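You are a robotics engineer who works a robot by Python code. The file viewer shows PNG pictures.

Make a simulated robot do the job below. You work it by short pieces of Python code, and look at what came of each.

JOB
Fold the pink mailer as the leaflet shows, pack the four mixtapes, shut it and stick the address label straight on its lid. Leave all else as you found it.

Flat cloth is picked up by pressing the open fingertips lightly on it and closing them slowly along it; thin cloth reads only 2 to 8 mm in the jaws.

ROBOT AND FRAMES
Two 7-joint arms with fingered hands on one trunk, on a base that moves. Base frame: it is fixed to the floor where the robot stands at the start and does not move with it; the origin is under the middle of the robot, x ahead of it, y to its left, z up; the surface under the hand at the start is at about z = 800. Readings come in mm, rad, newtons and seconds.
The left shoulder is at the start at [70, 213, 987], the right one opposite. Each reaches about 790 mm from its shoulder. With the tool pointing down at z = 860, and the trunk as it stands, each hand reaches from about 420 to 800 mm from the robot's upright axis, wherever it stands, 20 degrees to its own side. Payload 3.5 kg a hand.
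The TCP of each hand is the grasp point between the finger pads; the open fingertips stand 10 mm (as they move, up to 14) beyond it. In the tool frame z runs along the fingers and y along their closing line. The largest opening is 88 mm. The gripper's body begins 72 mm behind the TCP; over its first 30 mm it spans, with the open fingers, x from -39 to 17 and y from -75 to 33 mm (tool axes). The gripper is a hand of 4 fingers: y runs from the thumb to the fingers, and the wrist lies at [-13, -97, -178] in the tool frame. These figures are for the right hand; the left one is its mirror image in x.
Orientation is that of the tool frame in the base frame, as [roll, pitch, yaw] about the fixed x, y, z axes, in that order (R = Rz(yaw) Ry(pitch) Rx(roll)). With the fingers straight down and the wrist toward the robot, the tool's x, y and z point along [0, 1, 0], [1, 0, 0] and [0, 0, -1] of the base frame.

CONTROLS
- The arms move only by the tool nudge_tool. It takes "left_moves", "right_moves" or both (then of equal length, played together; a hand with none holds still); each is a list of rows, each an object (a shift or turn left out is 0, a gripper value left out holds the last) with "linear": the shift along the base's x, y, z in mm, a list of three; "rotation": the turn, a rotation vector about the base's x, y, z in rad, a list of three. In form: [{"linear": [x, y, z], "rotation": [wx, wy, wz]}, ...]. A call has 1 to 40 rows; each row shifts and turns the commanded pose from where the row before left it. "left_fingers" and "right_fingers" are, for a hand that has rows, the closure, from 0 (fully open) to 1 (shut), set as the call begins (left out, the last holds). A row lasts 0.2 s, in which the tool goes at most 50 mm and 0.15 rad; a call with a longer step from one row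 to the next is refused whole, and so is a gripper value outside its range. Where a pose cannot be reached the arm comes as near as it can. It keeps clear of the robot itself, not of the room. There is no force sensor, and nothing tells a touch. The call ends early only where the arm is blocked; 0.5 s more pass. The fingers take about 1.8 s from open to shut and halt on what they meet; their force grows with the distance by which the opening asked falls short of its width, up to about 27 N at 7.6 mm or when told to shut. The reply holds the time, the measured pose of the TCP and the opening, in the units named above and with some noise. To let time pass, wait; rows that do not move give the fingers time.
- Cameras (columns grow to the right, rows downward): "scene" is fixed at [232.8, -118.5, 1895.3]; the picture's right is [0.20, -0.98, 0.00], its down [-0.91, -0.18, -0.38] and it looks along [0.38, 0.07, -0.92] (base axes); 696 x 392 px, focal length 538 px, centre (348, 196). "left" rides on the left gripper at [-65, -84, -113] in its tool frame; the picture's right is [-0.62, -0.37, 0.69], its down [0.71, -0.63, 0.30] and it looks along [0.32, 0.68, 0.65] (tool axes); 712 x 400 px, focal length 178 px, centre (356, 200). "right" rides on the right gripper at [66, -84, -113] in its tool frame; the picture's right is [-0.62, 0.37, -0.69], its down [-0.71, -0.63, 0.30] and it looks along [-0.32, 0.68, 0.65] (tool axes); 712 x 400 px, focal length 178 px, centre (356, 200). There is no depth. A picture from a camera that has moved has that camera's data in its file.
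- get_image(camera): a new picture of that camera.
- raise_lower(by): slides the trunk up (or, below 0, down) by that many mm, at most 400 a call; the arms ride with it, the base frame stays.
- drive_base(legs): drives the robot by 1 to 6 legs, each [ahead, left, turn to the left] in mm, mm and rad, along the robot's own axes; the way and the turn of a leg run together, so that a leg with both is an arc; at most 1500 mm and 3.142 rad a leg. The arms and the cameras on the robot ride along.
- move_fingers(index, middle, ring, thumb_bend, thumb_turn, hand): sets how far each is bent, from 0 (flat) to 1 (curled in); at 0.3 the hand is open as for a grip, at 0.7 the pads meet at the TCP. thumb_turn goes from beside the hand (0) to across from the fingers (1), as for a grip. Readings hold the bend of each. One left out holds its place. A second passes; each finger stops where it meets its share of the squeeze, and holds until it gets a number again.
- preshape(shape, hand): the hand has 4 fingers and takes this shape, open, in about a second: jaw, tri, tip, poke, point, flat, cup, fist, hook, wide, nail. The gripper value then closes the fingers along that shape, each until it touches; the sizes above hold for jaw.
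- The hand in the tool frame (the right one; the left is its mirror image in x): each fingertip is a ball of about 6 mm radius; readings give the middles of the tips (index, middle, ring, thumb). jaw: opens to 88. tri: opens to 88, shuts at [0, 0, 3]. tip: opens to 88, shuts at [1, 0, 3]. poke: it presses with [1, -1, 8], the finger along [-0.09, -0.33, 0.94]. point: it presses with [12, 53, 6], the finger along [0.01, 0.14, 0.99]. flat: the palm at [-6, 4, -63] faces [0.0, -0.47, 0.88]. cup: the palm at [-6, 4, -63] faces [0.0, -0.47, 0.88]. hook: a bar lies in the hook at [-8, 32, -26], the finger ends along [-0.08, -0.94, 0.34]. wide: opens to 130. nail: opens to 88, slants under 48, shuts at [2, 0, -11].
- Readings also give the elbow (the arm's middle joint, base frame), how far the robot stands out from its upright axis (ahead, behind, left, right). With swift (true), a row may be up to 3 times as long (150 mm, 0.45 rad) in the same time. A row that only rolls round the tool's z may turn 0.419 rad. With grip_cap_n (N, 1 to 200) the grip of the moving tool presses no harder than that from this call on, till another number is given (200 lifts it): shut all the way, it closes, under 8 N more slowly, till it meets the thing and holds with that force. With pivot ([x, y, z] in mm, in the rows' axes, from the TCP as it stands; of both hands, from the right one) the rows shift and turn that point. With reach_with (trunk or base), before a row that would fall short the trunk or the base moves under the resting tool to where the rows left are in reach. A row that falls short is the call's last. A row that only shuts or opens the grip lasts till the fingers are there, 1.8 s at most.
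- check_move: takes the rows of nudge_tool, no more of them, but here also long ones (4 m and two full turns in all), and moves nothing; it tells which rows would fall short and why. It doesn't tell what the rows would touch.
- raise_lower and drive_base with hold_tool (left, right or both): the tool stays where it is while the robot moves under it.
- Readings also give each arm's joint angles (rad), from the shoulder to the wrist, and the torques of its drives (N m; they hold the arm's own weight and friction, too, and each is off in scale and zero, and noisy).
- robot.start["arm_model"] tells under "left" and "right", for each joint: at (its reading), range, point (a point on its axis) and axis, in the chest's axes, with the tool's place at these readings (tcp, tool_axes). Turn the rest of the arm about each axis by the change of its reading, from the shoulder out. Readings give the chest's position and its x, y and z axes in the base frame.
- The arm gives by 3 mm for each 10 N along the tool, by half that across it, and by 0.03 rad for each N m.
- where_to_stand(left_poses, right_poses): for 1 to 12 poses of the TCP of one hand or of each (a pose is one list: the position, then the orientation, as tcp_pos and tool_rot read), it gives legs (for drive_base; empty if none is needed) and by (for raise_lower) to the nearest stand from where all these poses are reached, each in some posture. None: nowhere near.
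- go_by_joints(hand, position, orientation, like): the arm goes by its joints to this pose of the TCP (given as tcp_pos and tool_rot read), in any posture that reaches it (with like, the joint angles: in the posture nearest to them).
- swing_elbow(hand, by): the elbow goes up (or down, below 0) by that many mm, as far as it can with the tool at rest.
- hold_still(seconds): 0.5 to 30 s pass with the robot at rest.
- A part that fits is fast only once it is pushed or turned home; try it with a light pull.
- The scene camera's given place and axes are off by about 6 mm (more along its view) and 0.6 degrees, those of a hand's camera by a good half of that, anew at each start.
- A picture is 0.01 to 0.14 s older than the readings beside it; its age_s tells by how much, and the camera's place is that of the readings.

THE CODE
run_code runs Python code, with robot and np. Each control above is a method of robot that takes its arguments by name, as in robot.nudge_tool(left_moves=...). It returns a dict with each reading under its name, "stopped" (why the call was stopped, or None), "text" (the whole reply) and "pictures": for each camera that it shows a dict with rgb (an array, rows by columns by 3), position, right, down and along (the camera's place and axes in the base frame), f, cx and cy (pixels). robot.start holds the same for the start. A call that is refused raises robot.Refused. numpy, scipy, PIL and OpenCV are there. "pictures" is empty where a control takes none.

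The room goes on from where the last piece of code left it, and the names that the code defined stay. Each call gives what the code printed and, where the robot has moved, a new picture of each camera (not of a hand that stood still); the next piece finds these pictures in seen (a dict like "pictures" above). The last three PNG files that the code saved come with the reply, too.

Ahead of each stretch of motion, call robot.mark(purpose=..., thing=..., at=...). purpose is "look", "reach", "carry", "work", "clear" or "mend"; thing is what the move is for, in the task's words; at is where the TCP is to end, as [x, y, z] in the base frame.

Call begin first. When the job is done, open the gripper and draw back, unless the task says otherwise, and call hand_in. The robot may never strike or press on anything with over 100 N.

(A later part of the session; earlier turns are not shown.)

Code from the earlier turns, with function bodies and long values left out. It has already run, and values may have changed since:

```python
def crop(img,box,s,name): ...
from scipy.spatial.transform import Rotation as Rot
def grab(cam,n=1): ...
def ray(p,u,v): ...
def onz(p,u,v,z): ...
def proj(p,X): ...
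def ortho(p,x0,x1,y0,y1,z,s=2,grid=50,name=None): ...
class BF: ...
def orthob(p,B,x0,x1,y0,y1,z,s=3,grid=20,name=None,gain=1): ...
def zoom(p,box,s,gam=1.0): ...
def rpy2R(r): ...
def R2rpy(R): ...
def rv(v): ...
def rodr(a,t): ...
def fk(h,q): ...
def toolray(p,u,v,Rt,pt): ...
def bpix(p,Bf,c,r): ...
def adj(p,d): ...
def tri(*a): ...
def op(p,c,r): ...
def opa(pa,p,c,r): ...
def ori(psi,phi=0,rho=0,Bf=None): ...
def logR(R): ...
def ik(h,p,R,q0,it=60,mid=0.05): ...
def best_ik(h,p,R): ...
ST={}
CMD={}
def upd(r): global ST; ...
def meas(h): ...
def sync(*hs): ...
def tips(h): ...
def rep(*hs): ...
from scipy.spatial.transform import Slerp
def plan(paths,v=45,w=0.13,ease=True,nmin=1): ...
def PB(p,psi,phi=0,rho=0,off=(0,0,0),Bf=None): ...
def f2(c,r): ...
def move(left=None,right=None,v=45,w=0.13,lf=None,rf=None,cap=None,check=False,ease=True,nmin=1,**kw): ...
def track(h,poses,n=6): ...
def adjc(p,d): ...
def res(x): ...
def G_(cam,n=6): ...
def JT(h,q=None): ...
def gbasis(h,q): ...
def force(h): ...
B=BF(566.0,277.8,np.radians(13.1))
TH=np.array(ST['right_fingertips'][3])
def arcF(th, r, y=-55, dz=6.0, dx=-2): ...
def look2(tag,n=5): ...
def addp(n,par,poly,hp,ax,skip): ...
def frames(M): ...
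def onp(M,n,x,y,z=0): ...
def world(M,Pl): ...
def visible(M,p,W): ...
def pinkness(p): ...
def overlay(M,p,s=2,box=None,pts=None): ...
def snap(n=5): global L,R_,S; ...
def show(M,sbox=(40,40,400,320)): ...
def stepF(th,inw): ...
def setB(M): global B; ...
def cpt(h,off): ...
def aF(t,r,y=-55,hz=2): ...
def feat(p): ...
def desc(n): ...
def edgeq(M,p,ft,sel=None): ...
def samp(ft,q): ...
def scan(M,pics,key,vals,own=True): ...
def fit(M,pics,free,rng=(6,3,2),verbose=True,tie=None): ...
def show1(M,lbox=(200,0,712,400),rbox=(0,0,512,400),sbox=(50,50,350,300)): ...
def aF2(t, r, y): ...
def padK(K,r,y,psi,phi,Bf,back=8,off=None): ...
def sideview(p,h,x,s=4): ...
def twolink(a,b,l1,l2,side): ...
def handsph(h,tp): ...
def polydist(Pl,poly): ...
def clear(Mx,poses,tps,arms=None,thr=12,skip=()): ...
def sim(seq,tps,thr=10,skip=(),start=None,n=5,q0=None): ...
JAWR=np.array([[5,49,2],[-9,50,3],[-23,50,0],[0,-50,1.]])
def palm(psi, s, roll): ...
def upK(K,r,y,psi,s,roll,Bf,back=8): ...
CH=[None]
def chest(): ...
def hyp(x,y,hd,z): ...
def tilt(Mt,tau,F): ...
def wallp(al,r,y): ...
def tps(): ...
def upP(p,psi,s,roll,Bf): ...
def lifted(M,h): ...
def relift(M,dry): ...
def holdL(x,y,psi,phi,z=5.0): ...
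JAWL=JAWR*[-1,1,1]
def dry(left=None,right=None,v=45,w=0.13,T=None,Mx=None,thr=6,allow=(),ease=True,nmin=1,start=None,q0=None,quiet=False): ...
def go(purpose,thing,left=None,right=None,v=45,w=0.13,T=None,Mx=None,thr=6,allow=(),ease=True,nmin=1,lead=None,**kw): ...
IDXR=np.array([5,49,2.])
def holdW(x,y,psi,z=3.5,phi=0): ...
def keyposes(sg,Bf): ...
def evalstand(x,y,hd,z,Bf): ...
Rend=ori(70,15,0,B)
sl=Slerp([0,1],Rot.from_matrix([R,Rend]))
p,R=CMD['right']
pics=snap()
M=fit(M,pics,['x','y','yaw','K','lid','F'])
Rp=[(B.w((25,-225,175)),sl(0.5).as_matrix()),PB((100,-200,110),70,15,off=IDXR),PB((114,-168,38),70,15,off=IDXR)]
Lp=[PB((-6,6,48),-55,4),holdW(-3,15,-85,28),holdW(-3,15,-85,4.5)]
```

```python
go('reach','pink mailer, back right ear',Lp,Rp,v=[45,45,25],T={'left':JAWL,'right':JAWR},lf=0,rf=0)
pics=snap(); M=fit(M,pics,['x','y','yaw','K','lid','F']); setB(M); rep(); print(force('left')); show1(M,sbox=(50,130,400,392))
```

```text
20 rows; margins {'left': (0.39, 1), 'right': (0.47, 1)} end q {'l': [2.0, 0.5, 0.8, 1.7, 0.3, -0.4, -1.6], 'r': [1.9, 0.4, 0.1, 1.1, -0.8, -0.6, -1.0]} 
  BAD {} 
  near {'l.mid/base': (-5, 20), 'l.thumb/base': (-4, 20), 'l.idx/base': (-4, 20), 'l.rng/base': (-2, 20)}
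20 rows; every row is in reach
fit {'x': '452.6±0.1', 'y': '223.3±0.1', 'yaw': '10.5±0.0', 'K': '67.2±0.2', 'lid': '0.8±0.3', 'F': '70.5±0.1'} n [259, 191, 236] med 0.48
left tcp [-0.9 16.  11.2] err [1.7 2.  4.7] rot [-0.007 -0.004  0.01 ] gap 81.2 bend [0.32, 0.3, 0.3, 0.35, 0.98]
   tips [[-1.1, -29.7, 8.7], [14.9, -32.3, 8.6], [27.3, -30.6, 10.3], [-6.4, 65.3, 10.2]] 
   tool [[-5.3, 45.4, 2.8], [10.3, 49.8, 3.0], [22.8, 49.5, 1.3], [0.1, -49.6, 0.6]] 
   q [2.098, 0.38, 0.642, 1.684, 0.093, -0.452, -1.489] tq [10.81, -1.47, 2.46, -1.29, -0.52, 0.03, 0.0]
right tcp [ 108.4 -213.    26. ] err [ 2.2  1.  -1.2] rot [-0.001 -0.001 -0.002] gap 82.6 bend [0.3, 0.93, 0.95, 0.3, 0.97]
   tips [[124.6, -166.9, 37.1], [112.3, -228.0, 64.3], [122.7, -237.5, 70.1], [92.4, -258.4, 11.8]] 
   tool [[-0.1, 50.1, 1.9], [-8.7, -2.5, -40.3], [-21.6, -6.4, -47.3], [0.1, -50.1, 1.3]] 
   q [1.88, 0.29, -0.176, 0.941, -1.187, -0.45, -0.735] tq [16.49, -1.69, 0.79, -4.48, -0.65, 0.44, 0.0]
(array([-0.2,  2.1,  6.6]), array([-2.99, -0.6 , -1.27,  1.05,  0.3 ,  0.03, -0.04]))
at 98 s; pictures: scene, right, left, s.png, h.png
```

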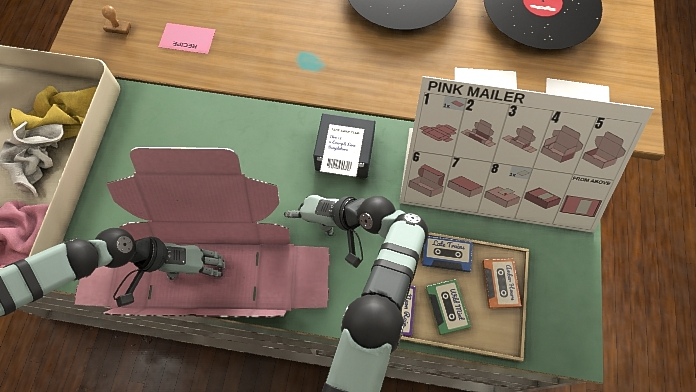

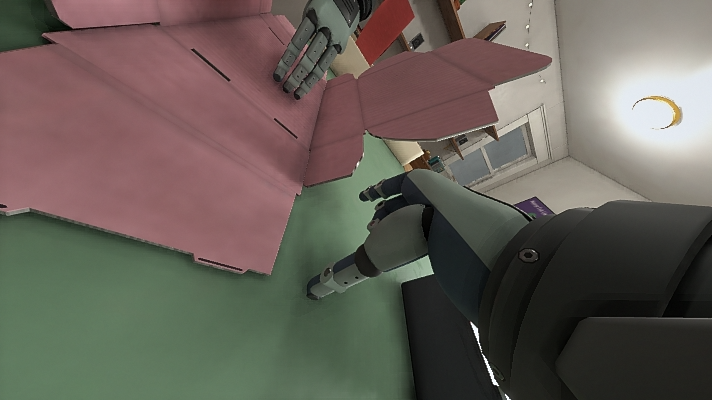

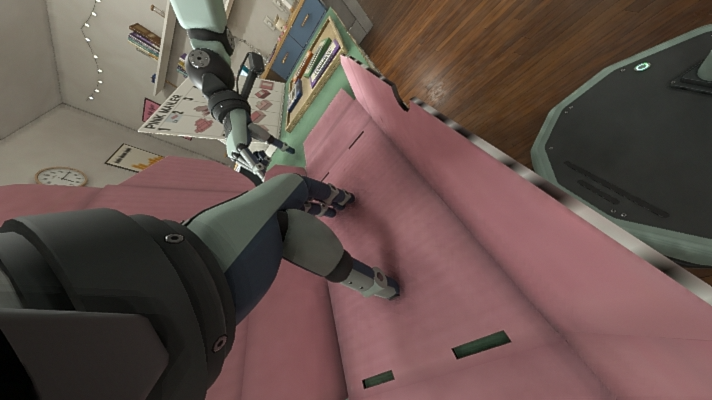

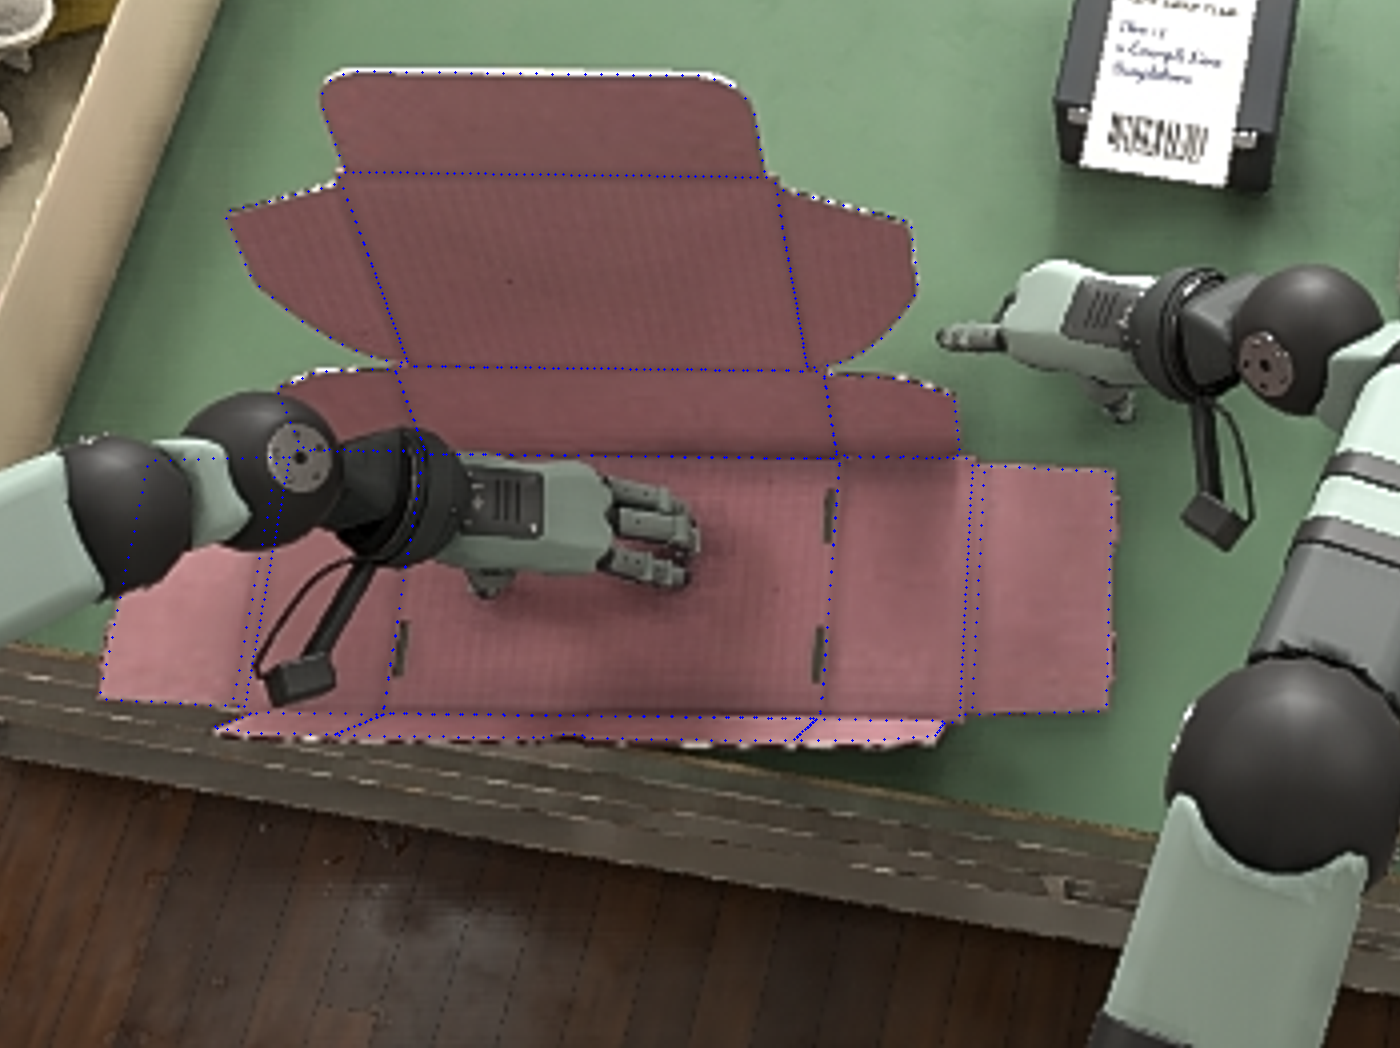

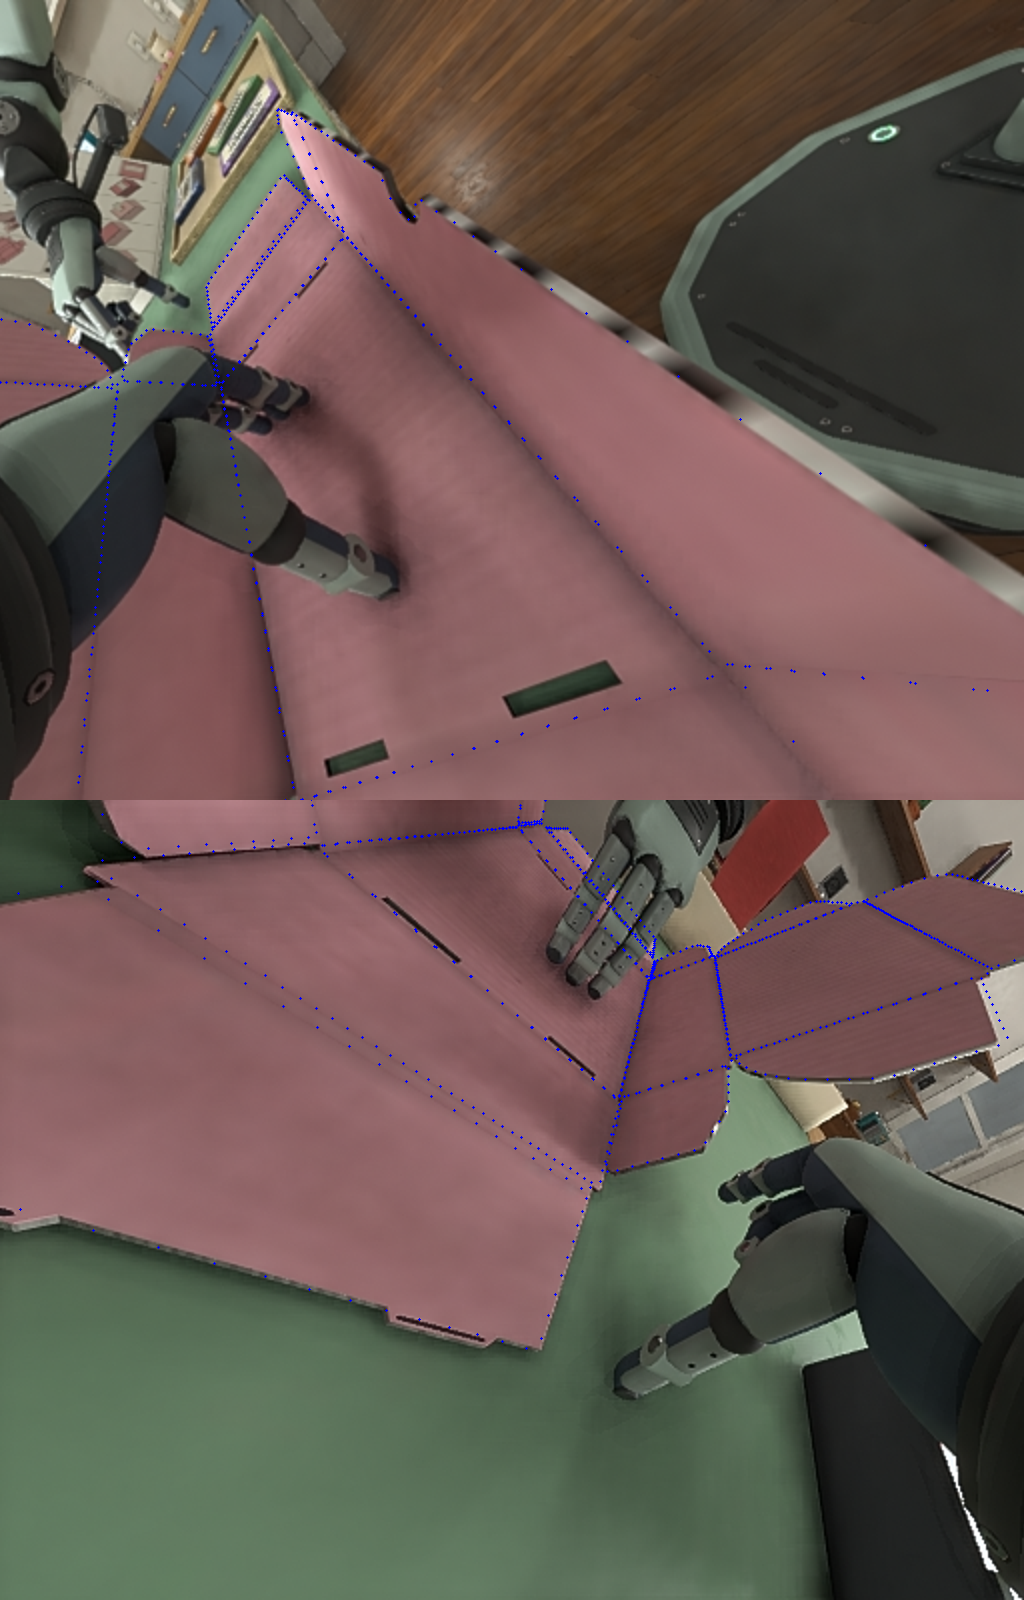

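```python
NAILR=np.array(ST['right_fingertips']); NAILL=NAILR*[-1,1,1]; IX=np.array([0,50,2.])
def earpt(w,sg,K,al,l,r,gap=7.5):
    """w=+1 back wall, -1 front wall; sg=+1 right, -1 left"""
    K,al=np.radians([K,al]); u=np.array([w*np.cos(K),0,np.sin(K)]); n=np.array([-w*np.sin(K),0,np.cos(K)]); e=np.array([0,-sg,0.])
    return np.array([w*68.5,-sg*108.8,1])+r*u+l*(np.cos(al)*e+np.sin(al)*n)+gap*(np.sin(al)*e-np.cos(al)*n)
ks=[(70,0,52,30,70,9),(86,0,52,28,70,7),(87,28,51,26,68,5),(80,58,50,20,64,3),(72,90,49,14,60,2),(66,115,48,11,56,0),(63,135,47,10,52,0)]
Rp=[PB(earpt(1,1,K,al,l,r),psi,phi,off=IX) for K,al,l,r,psi,phi in ks]
print([earpt(1,1,K,al,l,r).round().tolist() for K,al,l,r,psi,phi in ks])
sim([({**M,'K':k[0],'eKR':k[1]},{'right':p,'left':CMD['left']}) for k,p in zip(ks,Rp)],tps(),thr=8,skip=('base','table'))
pl,Rl=CMD['left']; Lp=[(pl+[0,0,-2],Rl)]*len(Rp)
dry(Lp,Rp,v=22)
```

```text
[[86.0, -161.0, 27.0], [78.0, -161.0, 28.0], [53.0, -157.0, 28.0], [34.0, -142.0, 27.0], [26.0, -116.0, 29.0], [30.0, -95.0, 30.0], [39.0, -81.0, 27.0]]
0  r m=0.35 [2.1, 0.3, -0.1, 1.4, -0.9, -0.4, -1.0] l m=0.77 [2.1, 0.4, 0.7, 1.7, 0.1, -0.5, -1.5] 
       {'r.idx/eKR': -8, 'r.thumb/IR': 3, 'r.mid/eKR': 5}
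1  r m=0.59 [2.1, 0.3, -0.1, 1.4, -0.8, -0.5, -1.1] l m=0.78 [2.1, 0.4, 0.7, 1.7, 0.1, -0.5, -1.5] 
       {'r.idx/eKR': -8, 'r.mid/eKR': 5, 'r.thumb/IR': 8}
2  r m=0.69 [2.2, 0.3, -0.1, 1.6, -0.7, -0.4, -1.1] l m=0.79 [2.1, 0.4, 0.7, 1.7, 0.2, -0.5, -1.5] 
       {'r.idx/eKR': -5}
3  r m=0.64 [2.3, 0.3, -0.0, 1.8, -0.6, -0.3, -1.1] l m=0.80 [2.1, 0.4, 0.7, 1.7, 0.2, -0.5, -1.5] 
       {'r.idx/eKR': -6}
4  r m=0.59 [2.4, 0.2, 0.0, 1.9, -0.4, -0.2, -1.1] l m=0.80 [2.0, 0.4, 0.7, 1.7, 0.2, -0.5, -1.5] 
       {'r.idx/eKR': -2}
5  r m=0.59 [2.4, 0.2, 0.2, 1.9, -0.3, -0.1, -1.0] l m=0.81 [2.0, 0.4, 0.7, 1.7, 0.2, -0.5, -1.6] 
       {'r.idx/eKR': -1}
6  r m=0.59 [2.3, 0.3, 0.3, 1.9, -0.1, -0.1, -0.9] l m=0.81 [2.0, 0.4, 0.7, 1.7, 0.2, -0.5, -1.6] 
       {'r.idx/eKR': -1}
9 rows; margins {'left': (0.77, 1), 'right': (0.36, 1)} end q {'l': [2.1, 0.4, 0.7, 1.7, 0.1, -0.5, -1.5], 'r': [2.4, 0.0, 0.0, 1.9, -0.4, -0.1, -0.8]} 
  BAD {} 
  near {'l.idx/base': (-7, 2), 'l.mid/base': (-7, 2), 'r.idx/eKR': (-6, 2), 'l.thumb/base': (-5, 2), 'l.rng/base': (-5, 2), 'r.thumb/IR': (2, 2)}
at 98 s; pictures: none, as the robot has not moved
```

```python
go('work','pink mailer, back right ear',Lp,Rp,v=[25,12,18,20,20,18,15])
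def look(keys,scans={},box=(50,130,400,392),show=True):
    global M,pics
    pics=snap()
    for k,v in scans.items(): M=scan(M,pics,k,np.arange(*v),own=(k!='K'))
    M=fit(M,pics,keys); setB(M)
    if show: show1(M,sbox=box)
M['eKR']=130
look(['x','y','yaw','K','lid','F','eKR'],{'K':(40,100,1.),'eKR':(0,150,2.)}); rep(); print(force('left'),force('right'))
```

```text
11 rows; margins {'left': (0.77, 1), 'right': (0.36, 1)} end q {'l': [2.1, 0.4, 0.7, 1.7, 0.1, -0.5, -1.5], 'r': [2.4, 0.1, 0.1, 1.9, -0.4, -0.1, -0.8]} 
  BAD {} 
  near {'l.idx/base': (-7, 2), 'l.mid/base': (-7, 2), 'r.idx/eKR': (-7, 2), 'l.thumb/base': (-5, 2), 'l.rng/base': (-5, 2), 'r.thumb/IR': (2, 2)}
11 rows; every row is in reach
fit {'x': '454.8±0.1', 'y': '223.9±0.2', 'yaw': '10.4±0.0', 'K': '66.3±0.4', 'lid': '-3.3±0.5', 'F': '67.9±0.2', 'eKR': '143.7±0.8'} n [193, 146, 205] med 0.57
left tcp [-2.8 15.7 11. ] err [2.1 1.9 6.5] rot [-0.012 -0.009  0.008] gap 81.3 bend [0.31, 0.3, 0.3, 0.35, 0.97]
   tips [[-2.2, -32.7, 8.8], [11.6, -32.6, 8.4], [25.4, -30.9, 10.5], [-8.2, 65.0, 9.8]] 
   tool [[-4.8, 48.2, 2.8], [8.9, 49.6, 3.3], [22.8, 49.5, 1.3], [0.1, -49.6, 0.6]] 
   q [2.089, 0.38, 0.642, 1.679, 0.087, -0.452, -1.492] tq [10.55, -2.28, 2.05, -1.54, -0.1, 0.06, 0.02]
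right tcp [   7.8 -122.    28.6] err [ 2.  -1.4 -0.8] rot [ 0.001  0.    -0.002] gap 86.8 bend [0.29, 0.93, 0.95, 0.33, 0.97]
   tips [[38.1, -82.3, 26.1], [13.1, -129.3, 68.9], [20.9, -140.4, 75.9], [-23.2, -161.3, 27.3]] 
   tool [[0.6, 49.9, 2.5], [-8.7, -2.5, -40.3], [-21.6, -6.4, -47.3], [0.1, -50.1, 1.3]] 
   q [2.37, -0.168, -0.161, 1.864, -0.702, -0.007, -0.658] tq [12.83, 1.65, -1.13, -4.1, -0.45, 0.32, 0.03]
(array([-0.5,  1.8,  8.2]), array([-3.3 , -1.43, -1.69,  0.77,  0.72,  0.06, -0.02])) (array([-0.1,  1. , -1.1]), array([ 0.38,  0.08, -0.56, -1.03,  0.14, -0.09, -0.01]))
at 104 s; pictures: scene, right, s.png, h.png
```

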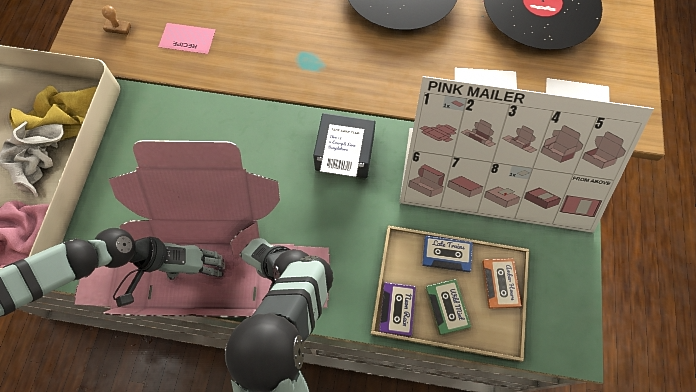

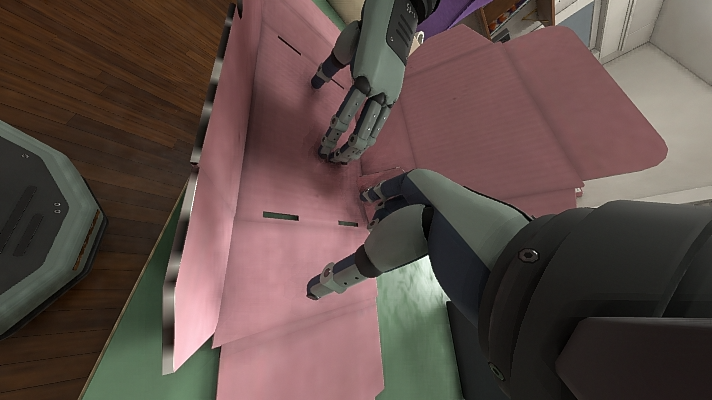

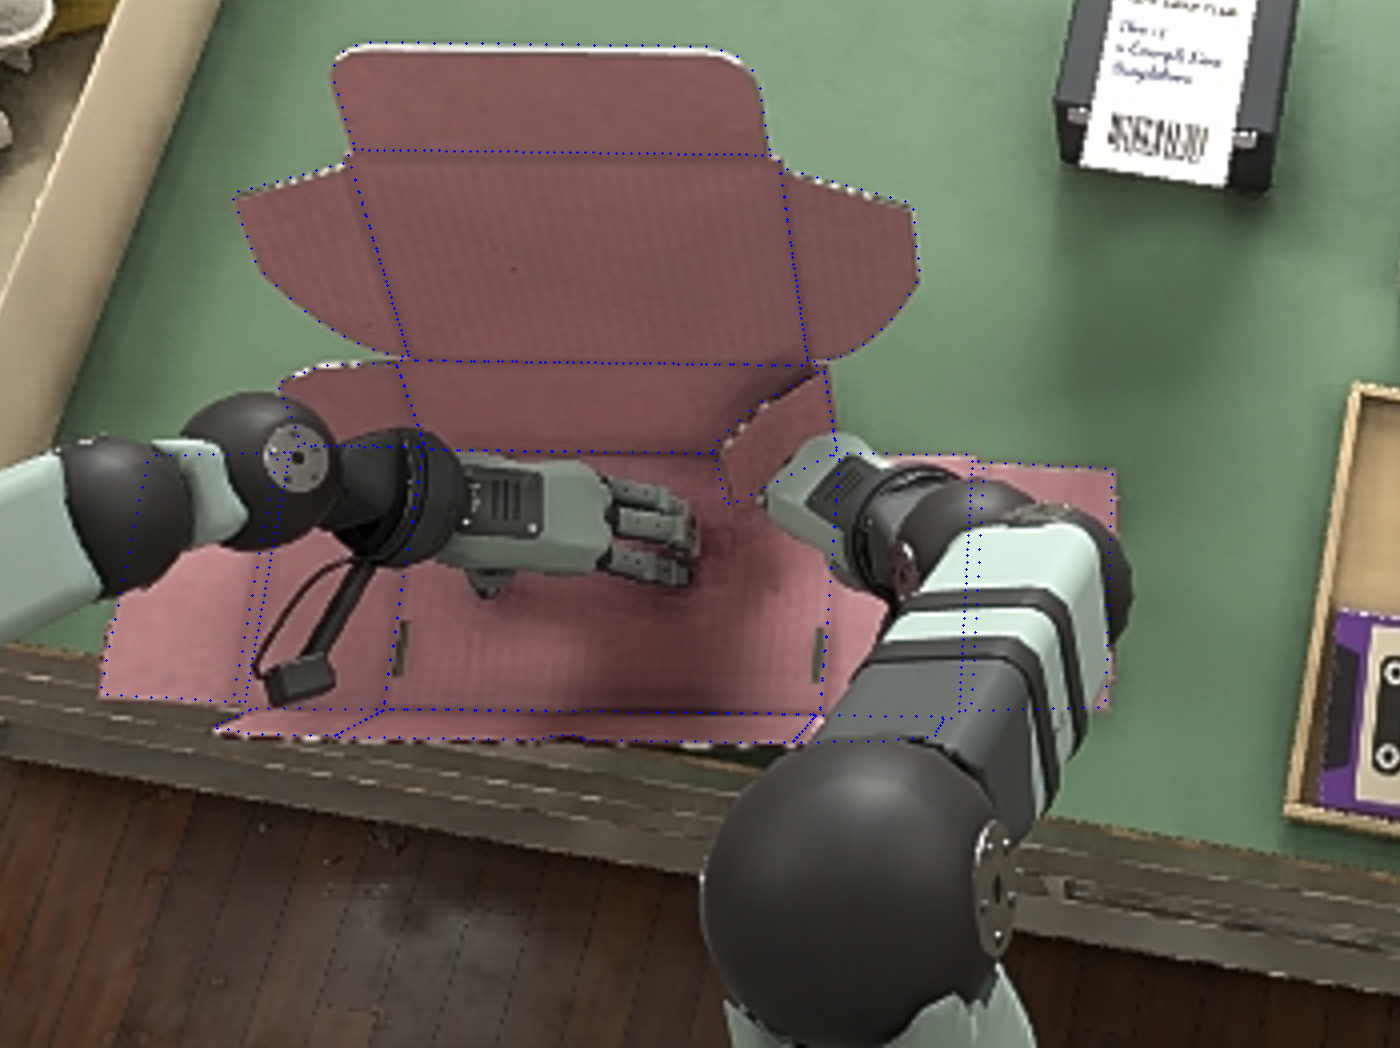

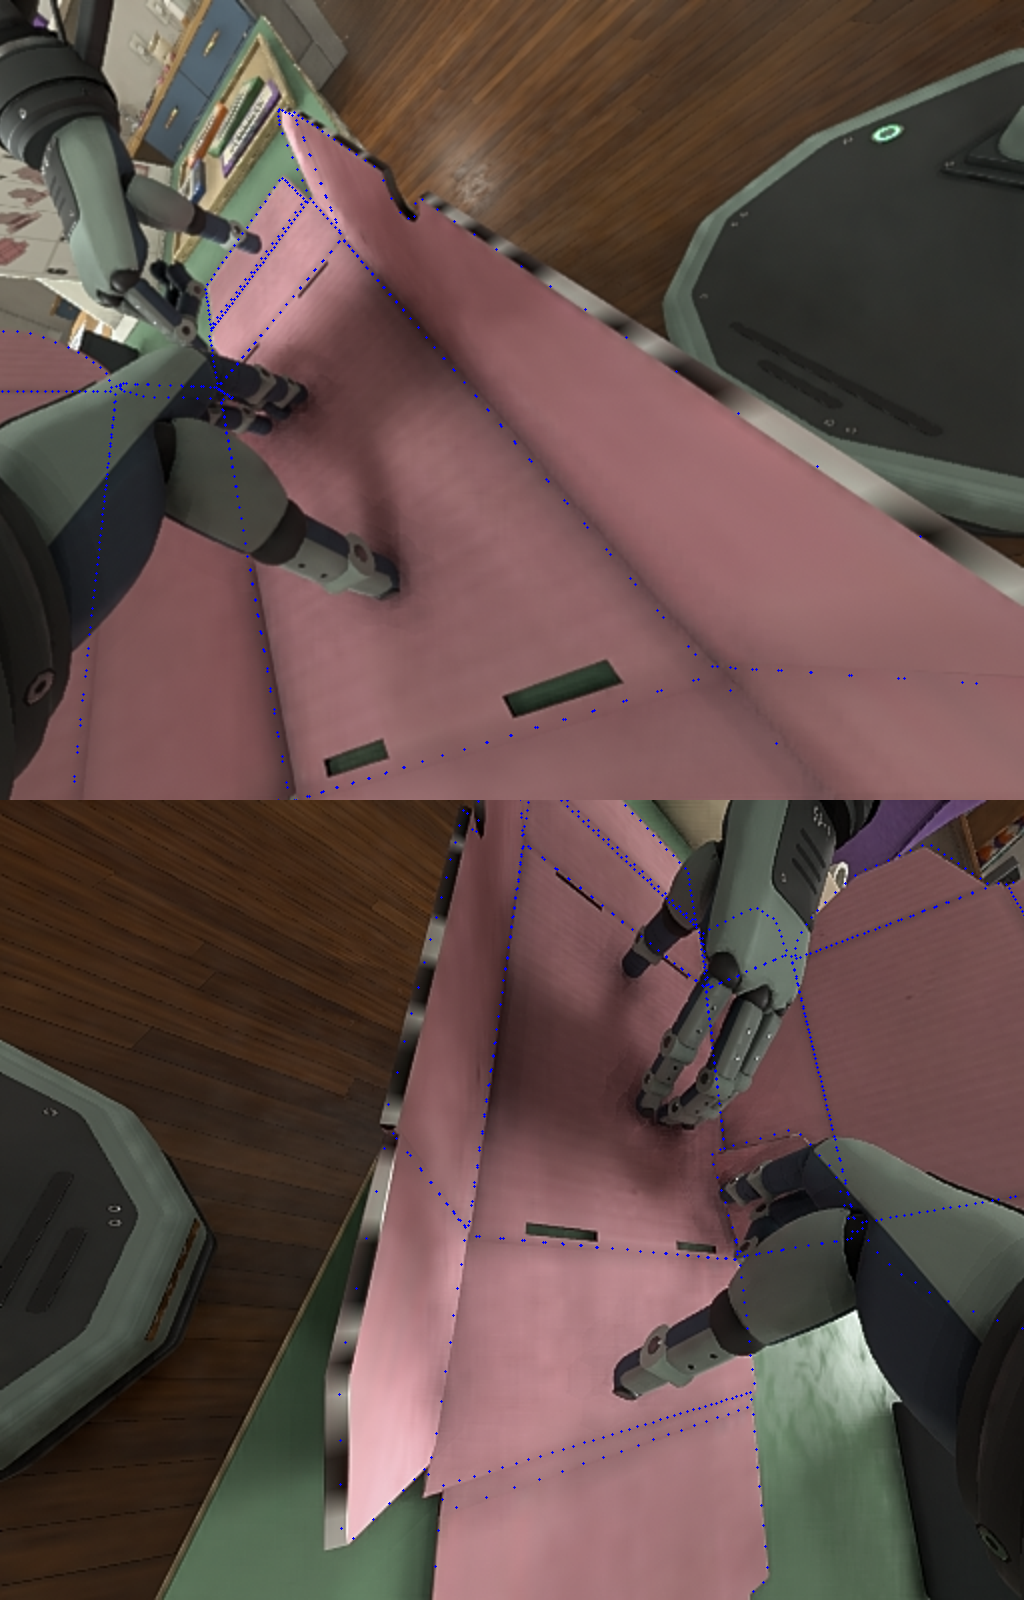

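```python
M['eKR']=80; M['K']=65; M['lid']=0
R1p=[PB((18,-118,50),58,0,off=IX),PB((-30,-165,90),68,3,off=IX),PB((-92,-178,86),76,6,off=IX),PB((-112,-165,42),80,8,off=IX)]
ks=[(72,0,52,30,80,8),(86,0,52,28,82,7),(87,28,51,26,86,5),(81,58,50,20,92,3),(74,90,49,14,100,2),(69,115,48,11,106,0),(66,133,47,10,110,0)]
R2p=[PB(earpt(-1,1,K,al,l,r),psi,phi,off=IX) for K,al,l,r,psi,phi in ks]
dry(None,R1p)
q,cur=sim([(M,{'right':p}) for p in R1p]+[({**M,'F':k[0],'eFR':k[1]},{'right':p,'left':CMD['left']}) for k,p in zip(ks,R2p)],tps(),thr=8,skip=('base','table'))
vv=[35,45,45,35,25,12,18,20,20,18,15]
dry(None,R1p+R2p,v=vv); move(right=R1p+R2p,v=vv,check=True)
```

```text
6 rows; margins {'right': (0.33, 1)} end q {'r': [2.5, 0.2, -0.4, 2.2, -0.9, -0.4, -1.6]} 
  BAD {} 
  near {'r.mid/eKR': (-4, 1)}
0  r m=0.31 [2.5, 0.1, -0.1, 1.9, -0.6, -0.2, -0.9] 
       {'r.idx/eKR': -3}
1  r m=0.36 [2.6, 0.3, -0.2, 2.0, -0.6, -0.4, -1.2] 
       {}
2  r m=0.32 [2.6, 0.3, -0.4, 2.2, -0.8, -0.5, -1.4] 
       {}
3  r m=0.33 [2.5, 0.3, -0.4, 2.2, -0.9, -0.4, -1.6] 
       {}
4  r m=0.36 [2.4, 0.3, -0.3, 2.1, -0.8, -0.4, -1.5] l m=0.77 [2.1, 0.4, 0.7, 1.7, 0.1, -0.5, -1.5] 
       {'r.idx/eFR': -5, 'r.mid/eFR': 5}
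5  r m=0.46 [2.4, 0.3, -0.3, 2.0, -0.8, -0.4, -1.5] l m=0.78 [2.1, 0.4, 0.7, 1.7, 0.1, -0.5, -1.5] 
       {'r.idx/eFR': 0, 'r.mid/eFR': 4}
6  r m=0.53 [2.4, 0.3, -0.2, 1.9, -0.7, -0.5, -1.5] l m=0.79 [2.1, 0.4, 0.7, 1.7, 0.1, -0.5, -1.5] 
       {'r.idx/eFR': 0, 'r.mid/eFR': 7}
7  r m=0.63 [2.3, 0.3, -0.1, 1.7, -0.7, -0.6, -1.4] l m=0.79 [2.0, 0.4, 0.7, 1.7, 0.2, -0.5, -1.5] 
       {'r.idx/eFR': 0}
8  r m=0.64 [2.2, 0.2, 0.0, 1.6, -0.7, -0.7, -1.5] l m=0.80 [2.0, 0.4, 0.7, 1.7, 0.2, -0.5, -1.5] 
       {'r.idx/eFR': -1}
9  r m=0.58 [2.2, 0.2, 0.1, 1.5, -0.6, -0.8, -1.5] l m=0.80 [2.0, 0.4, 0.7, 1.7, 0.2, -0.5, -1.5] 
       {'r.idx/eFR': -1}
10  r m=0.57 [2.2, 0.2, 0.2, 1.5, -0.6, -0.8, -1.5] l m=0.81 [2.0, 0.4, 0.7, 1.7, 0.2, -0.5, -1.6] 
       {'r.idx/eFR': -1}
17 rows; margins {'right': (0.32, 1)} end q {'r': [2.2, 0.1, 0.1, 1.5, -0.7, -0.8, -1.5]} 
  BAD {} 
  near {'r.idx/eFR': (-6, 9), 'r.mid/eKR': (-4, 1), 'r.idx/eKR': (-3, 2), 'r.rng/eKR': (3, 1)}
17 rows; every row is in reach
at 106 s; pictures: scene, right
```

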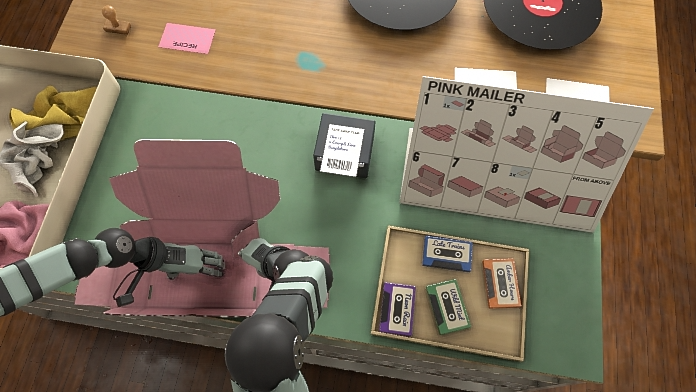

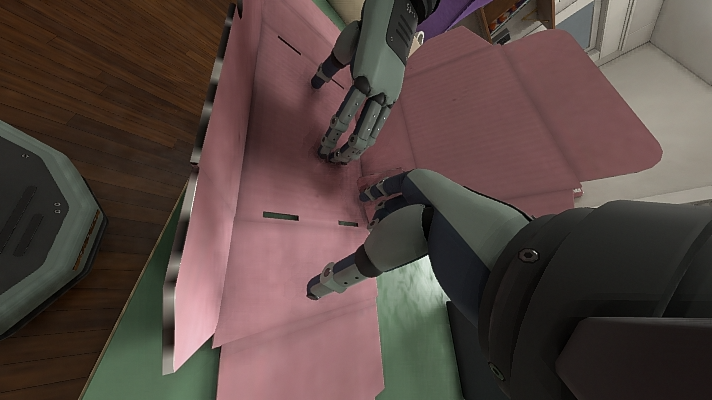

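```python
go('reach','pink mailer, front right ear',None,R1p,v=vv[:4])
look(['x','y','yaw','K','lid','F','eKR'],{'K':(40,100,1.),'eKR':(0,150,2.)},show=False)
R2p=[PB(earpt(-1,1,K,al,l,r),psi,phi,off=IX) for K,al,l,r,psi,phi in ks]
go('work','pink mailer, front right ear',None,R2p,v=vv[4:])
M['eFR']=130
look(['x','y','yaw','K','lid','F','eKR','eFR'],{'F':(40,100,1.),'eFR':(0,150,2.)}); rep(); print(force('left'),force('right'))
```

```text
7 rows; margins {'right': (0.32, 1)} end q {'r': [2.5, 0.2, -0.4, 2.2, -0.9, -0.4, -1.6]} 
  BAD {} 
  near {'r.mid/eKR': (-4, 1), 'r.idx/eKR': (-2, 2)}
7 rows; every row is in reach
fit {'x': '450.7±0.2', 'y': '222.5±0.2', 'yaw': '10.6±0.1', 'K': '60.4±0.4', 'lid': '1.2±0.6', 'F': '71.9±0.2', 'eKR': '82.9±0.6'} n [264, 163, 255] med 0.51
10 rows; margins {'right': (0.4, 1)} end q {'r': [2.2, 0.1, 0.0, 1.5, -0.7, -0.8, -1.5]} 
  BAD {} 
  near {'r.idx/eFR': (-8, 2)}
10 rows; every row is in reach
fit {'x': '451.4±0.1', 'y': '221.9±0.1', 'yaw': '10.6±0.0', 'K': '61.8±0.3', 'lid': '-0.8±0.5', 'F': '72.5±0.2', 'eKR': '85.3±0.6', 'eFR': '122.3±0.7'} n [268, 143, 179] med 0.56
left tcp [ 2.  16.7 11.4] err [3.  1.5 6.9] rot [-0.012 -0.004  0.009] gap 80.7 bend [0.31, 0.3, 0.3, 0.35, 0.97]
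   tips [[2.4, -31.8, 9.2], [16.2, -31.7, 8.8], [30.0, -30.1, 10.8], [-3.3, 66.0, 10.2]] 
   tool [[-4.8, 48.2, 2.8], [8.9, 49.6, 3.3], [22.8, 49.5, 1.3], [0.1, -49.6, 0.6]] 
   q [2.091, 0.38, 0.642, 1.681, 0.087, -0.452, -1.492] tq [11.23, -2.65, 2.15, -1.58, -0.13, 0.18, 0.05]
right tcp [ -18.6 -128.7   28. ] err [ 1.4 -0.2 -0.2] rot [-0.006 -0.    -0.003] gap 75.2 bend [0.39, 0.93, 0.95, 0.33, 0.98]
   tips [[-31.9, -92.0, 24.0], [-9.5, -127.9, 68.3], [3.9, -127.1, 75.3], [-1.7, -175.9, 27.0]] 
   tool [[0.1, 39.1, 3.8], [-8.7, -2.5, -40.3], [-21.6, -6.4, -47.3], [0.1, -50.1, 1.3]] 
   q [2.173, -0.026, -0.154, 1.473, -1.037, -0.705, -1.299] tq [14.8, -0.37, 0.11, -3.23, -0.73, 0.12, 0.03]
(array([-0.9,  1.8,  7.6]), array([-2.6 , -1.8 , -1.58,  0.73,  0.69,  0.18,  0.01])) (array([-0.1, -0.2, -0.5]), array([ 0.49, -0.72, -0.04, -0.12, -0.03,  0.02, -0.01]))
at 115 s; pictures: scene, right, s.png, h.png
```

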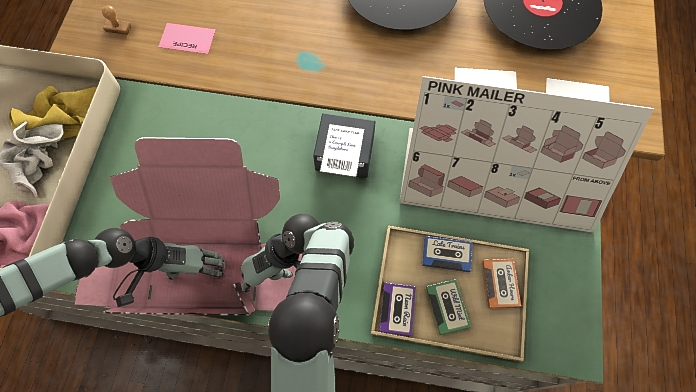

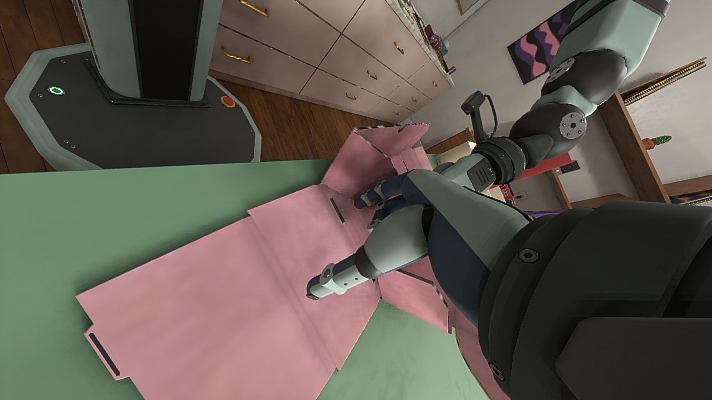

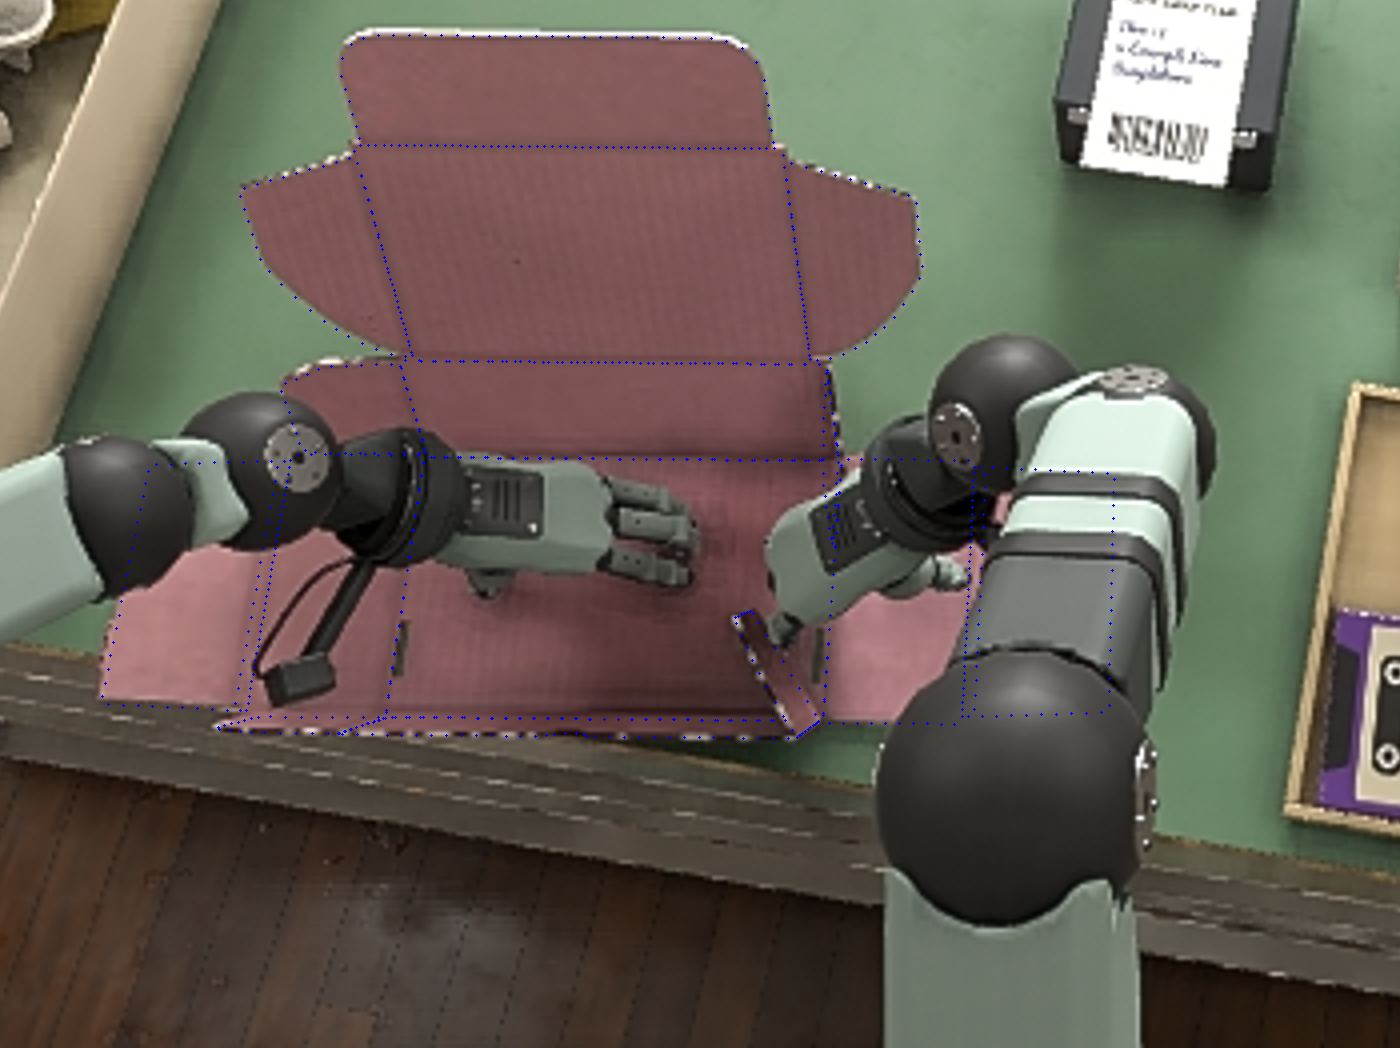

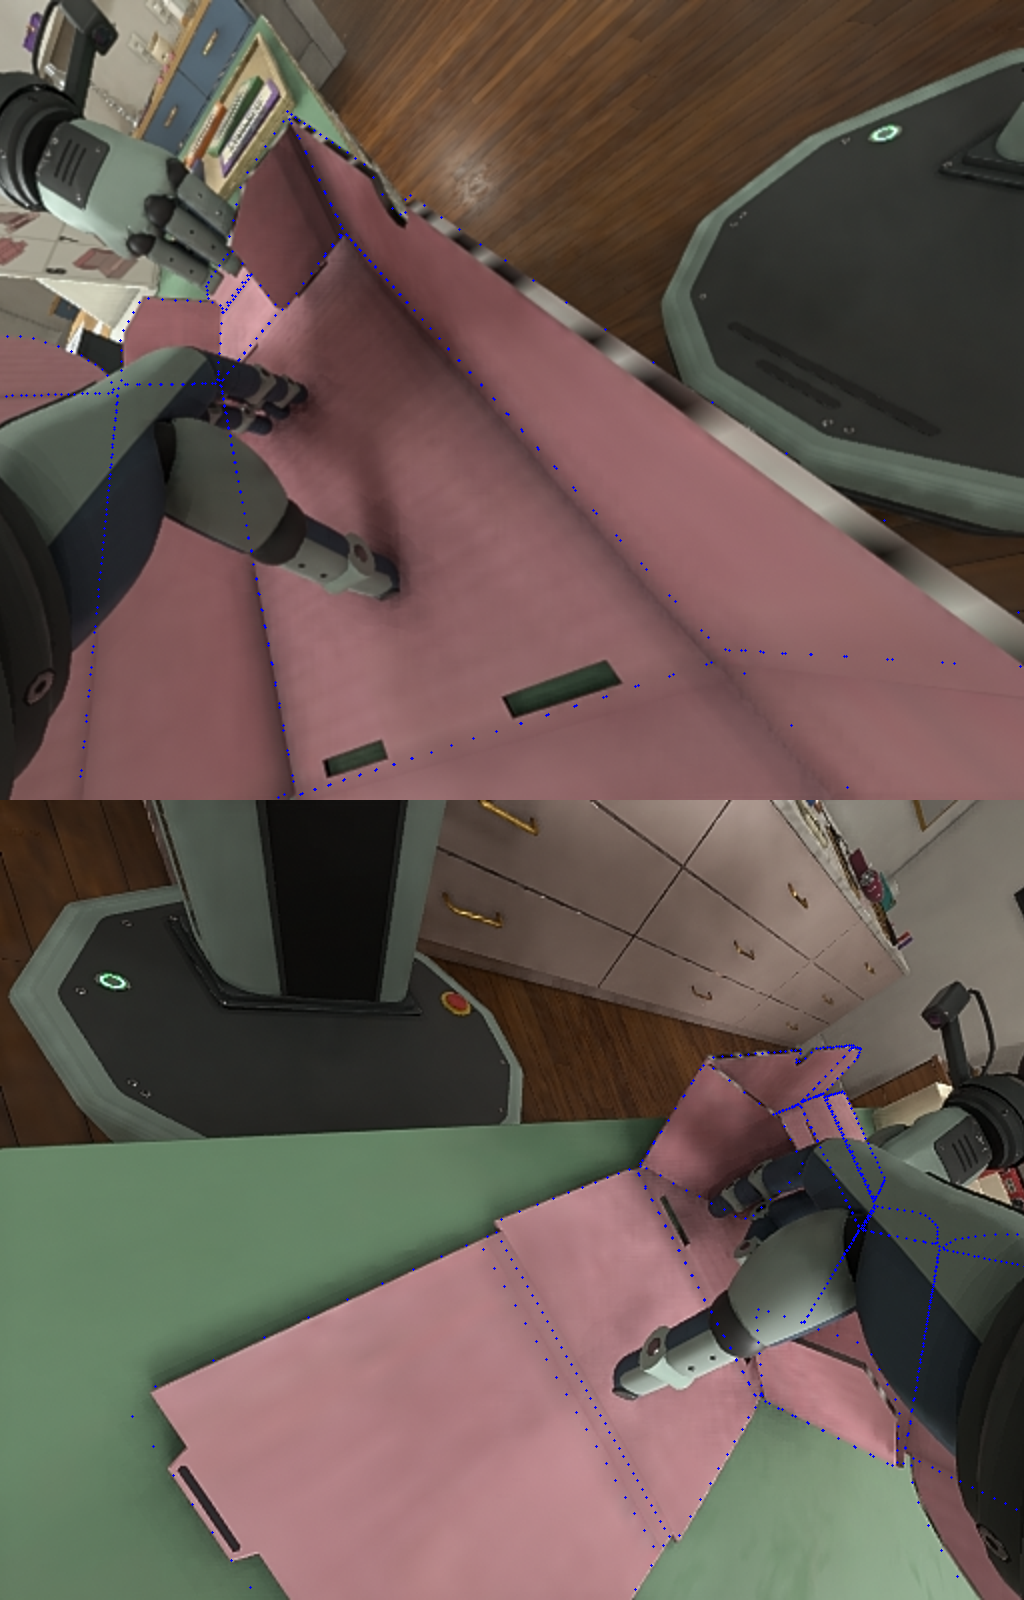

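```python
M3=fit(M,pics,['x','y','yaw','z','rx','ry','SR','F','eFR','eKR','K'])
p,R=CMD['right']
go('work','pink mailer, front right ear',None,[(p+B.R@[-11,8,0],R)],v=8)
look(['x','y','yaw','K','lid','F','eKR','eFR'],{'eFR':(100,150,2.)},show=False); rep('right')
```

```text
fit {'x': '451.7±0.1', 'y': '222.3±0.1', 'yaw': '10.6±0.0', 'z': '800.9±0.2', 'rx': '-0.1±0.1', 'ry': '-0.4±0.1', 'SR': '1.4±0.4', 'F': '72.2±0.2', 'eFR': '121.6±0.7', 'eKR': '84.8±0.6', 'K': '61.5±0.2'} n [263, 156, 176] med 0.51
2 rows; margins {'right': (0.4, 1)} end q {'r': [2.2, 0.0, -0.1, 1.6, -0.9, -0.7, -1.4]} 
  BAD {} 
  near {'r.idx/eFR': (-8, 2), 'r.mid/eFR': (1, 2)}
2 rows; every row is in reach
fit {'x': '451.1±0.1', 'y': '222.6±0.2', 'yaw': '10.5±0.0', 'K': '61.1±0.4', 'lid': '0.1±0.5', 'F': '66.0±0.2', 'eKR': '82.6±0.9', 'eFR': '141.1±0.4'} n [240, 154, 171] med 0.43
right tcp [ -29.  -123.2   27.3] err [ 1.6 -1.9 -0.9] rot [-0.006 -0.    -0.005] gap 75.2 bend [0.37, 0.93, 0.95, 0.34, 0.98]
   tips [[-42.7, -84.2, 23.8], [-20.0, -122.3, 67.6], [-6.5, -121.6, 74.6], [-12.1, -170.3, 26.3]] 
   tool [[-0.3, 41.3, 3.3], [-8.7, -2.5, -40.3], [-21.6, -6.4, -47.3], [0.1, -50.1, 1.3]] 
   q [2.199, -0.054, -0.161, 1.532, -1.03, -0.667, -1.314] tq [14.7, -0.41, -0.1, -2.86, -0.82, -0.02, -0.07]
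at 118 s; pictures: scene, right
```

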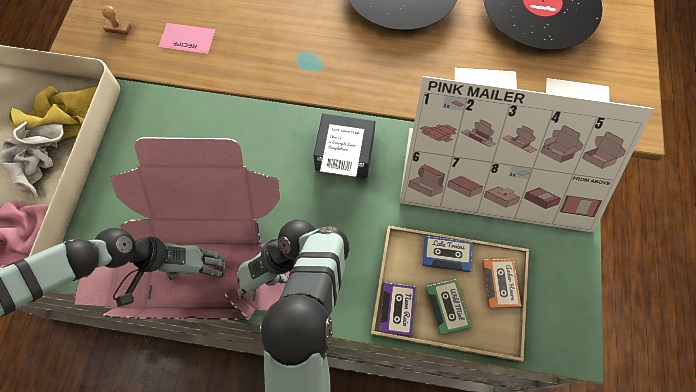

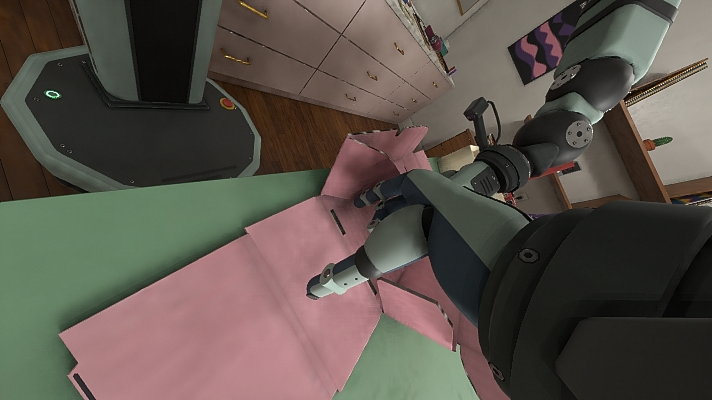

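```python
Mr={**M,'eFR':84,'F':68}
La=[PB((-3,22,30),-85,0),PB((5,90,75),-82,3),PB((40,215,105),-75,8,off=IX)]
Ra=[PB((-22,-108,45),106,0,off=IX),PB((-10,-118,88),98,0,off=IX),PB((-2,-75,105),90,0,off=IX)]
ok,q,cur=dry(La,Ra,Mx=Mr)
Lb=[PB((100,205,100),-70,8,off=IX),PB((122,168,42),-70,8,off=IX)]
Rb=[PB((0,-25,75),86,0,off=(0,0,2)),PB((0,-18,3.0),85,0,off=(0,0,2))]
dry(Lb,Rb,Mx=Mr,T={'left':NAILL,'right':NAILR},start=cur,q0=q,v=[45,25]); move(left=La+Lb,right=Ra+Rb,check=True)
```

```text
8 rows; margins {'left': (0.6, 7), 'right': (0.44, 1)} end q {'l': [2.4, 0.9, 0.4, 1.5, 0.2, -1.0, -1.8], 'r': [2.4, 0.1, 0.1, 1.6, -0.7, -0.7, -1.1]} 
  BAD {'l.thumb/basket': (3, 8)} 
  near {'r.mid/eFR': (-2, 1), 'r.idx/eFR': (-1, 2)}
7 rows; margins {'left': (0.66, 1), 'right': (0.41, 3)} end q {'l': [2.0, 0.7, 0.6, 1.2, 0.0, -0.9, -1.6], 'r': [2.1, 0.0, 0.4, 1.6, -0.3, -0.4, -1.2]} 
  BAD {'l.thumb/basket': (3, 1)} 
  near {'r.thumb/base': (-5, 7), 'r.idx/base': (-5, 7)}
14 rows; every row is in reach
at 120 s; pictures: scene
```

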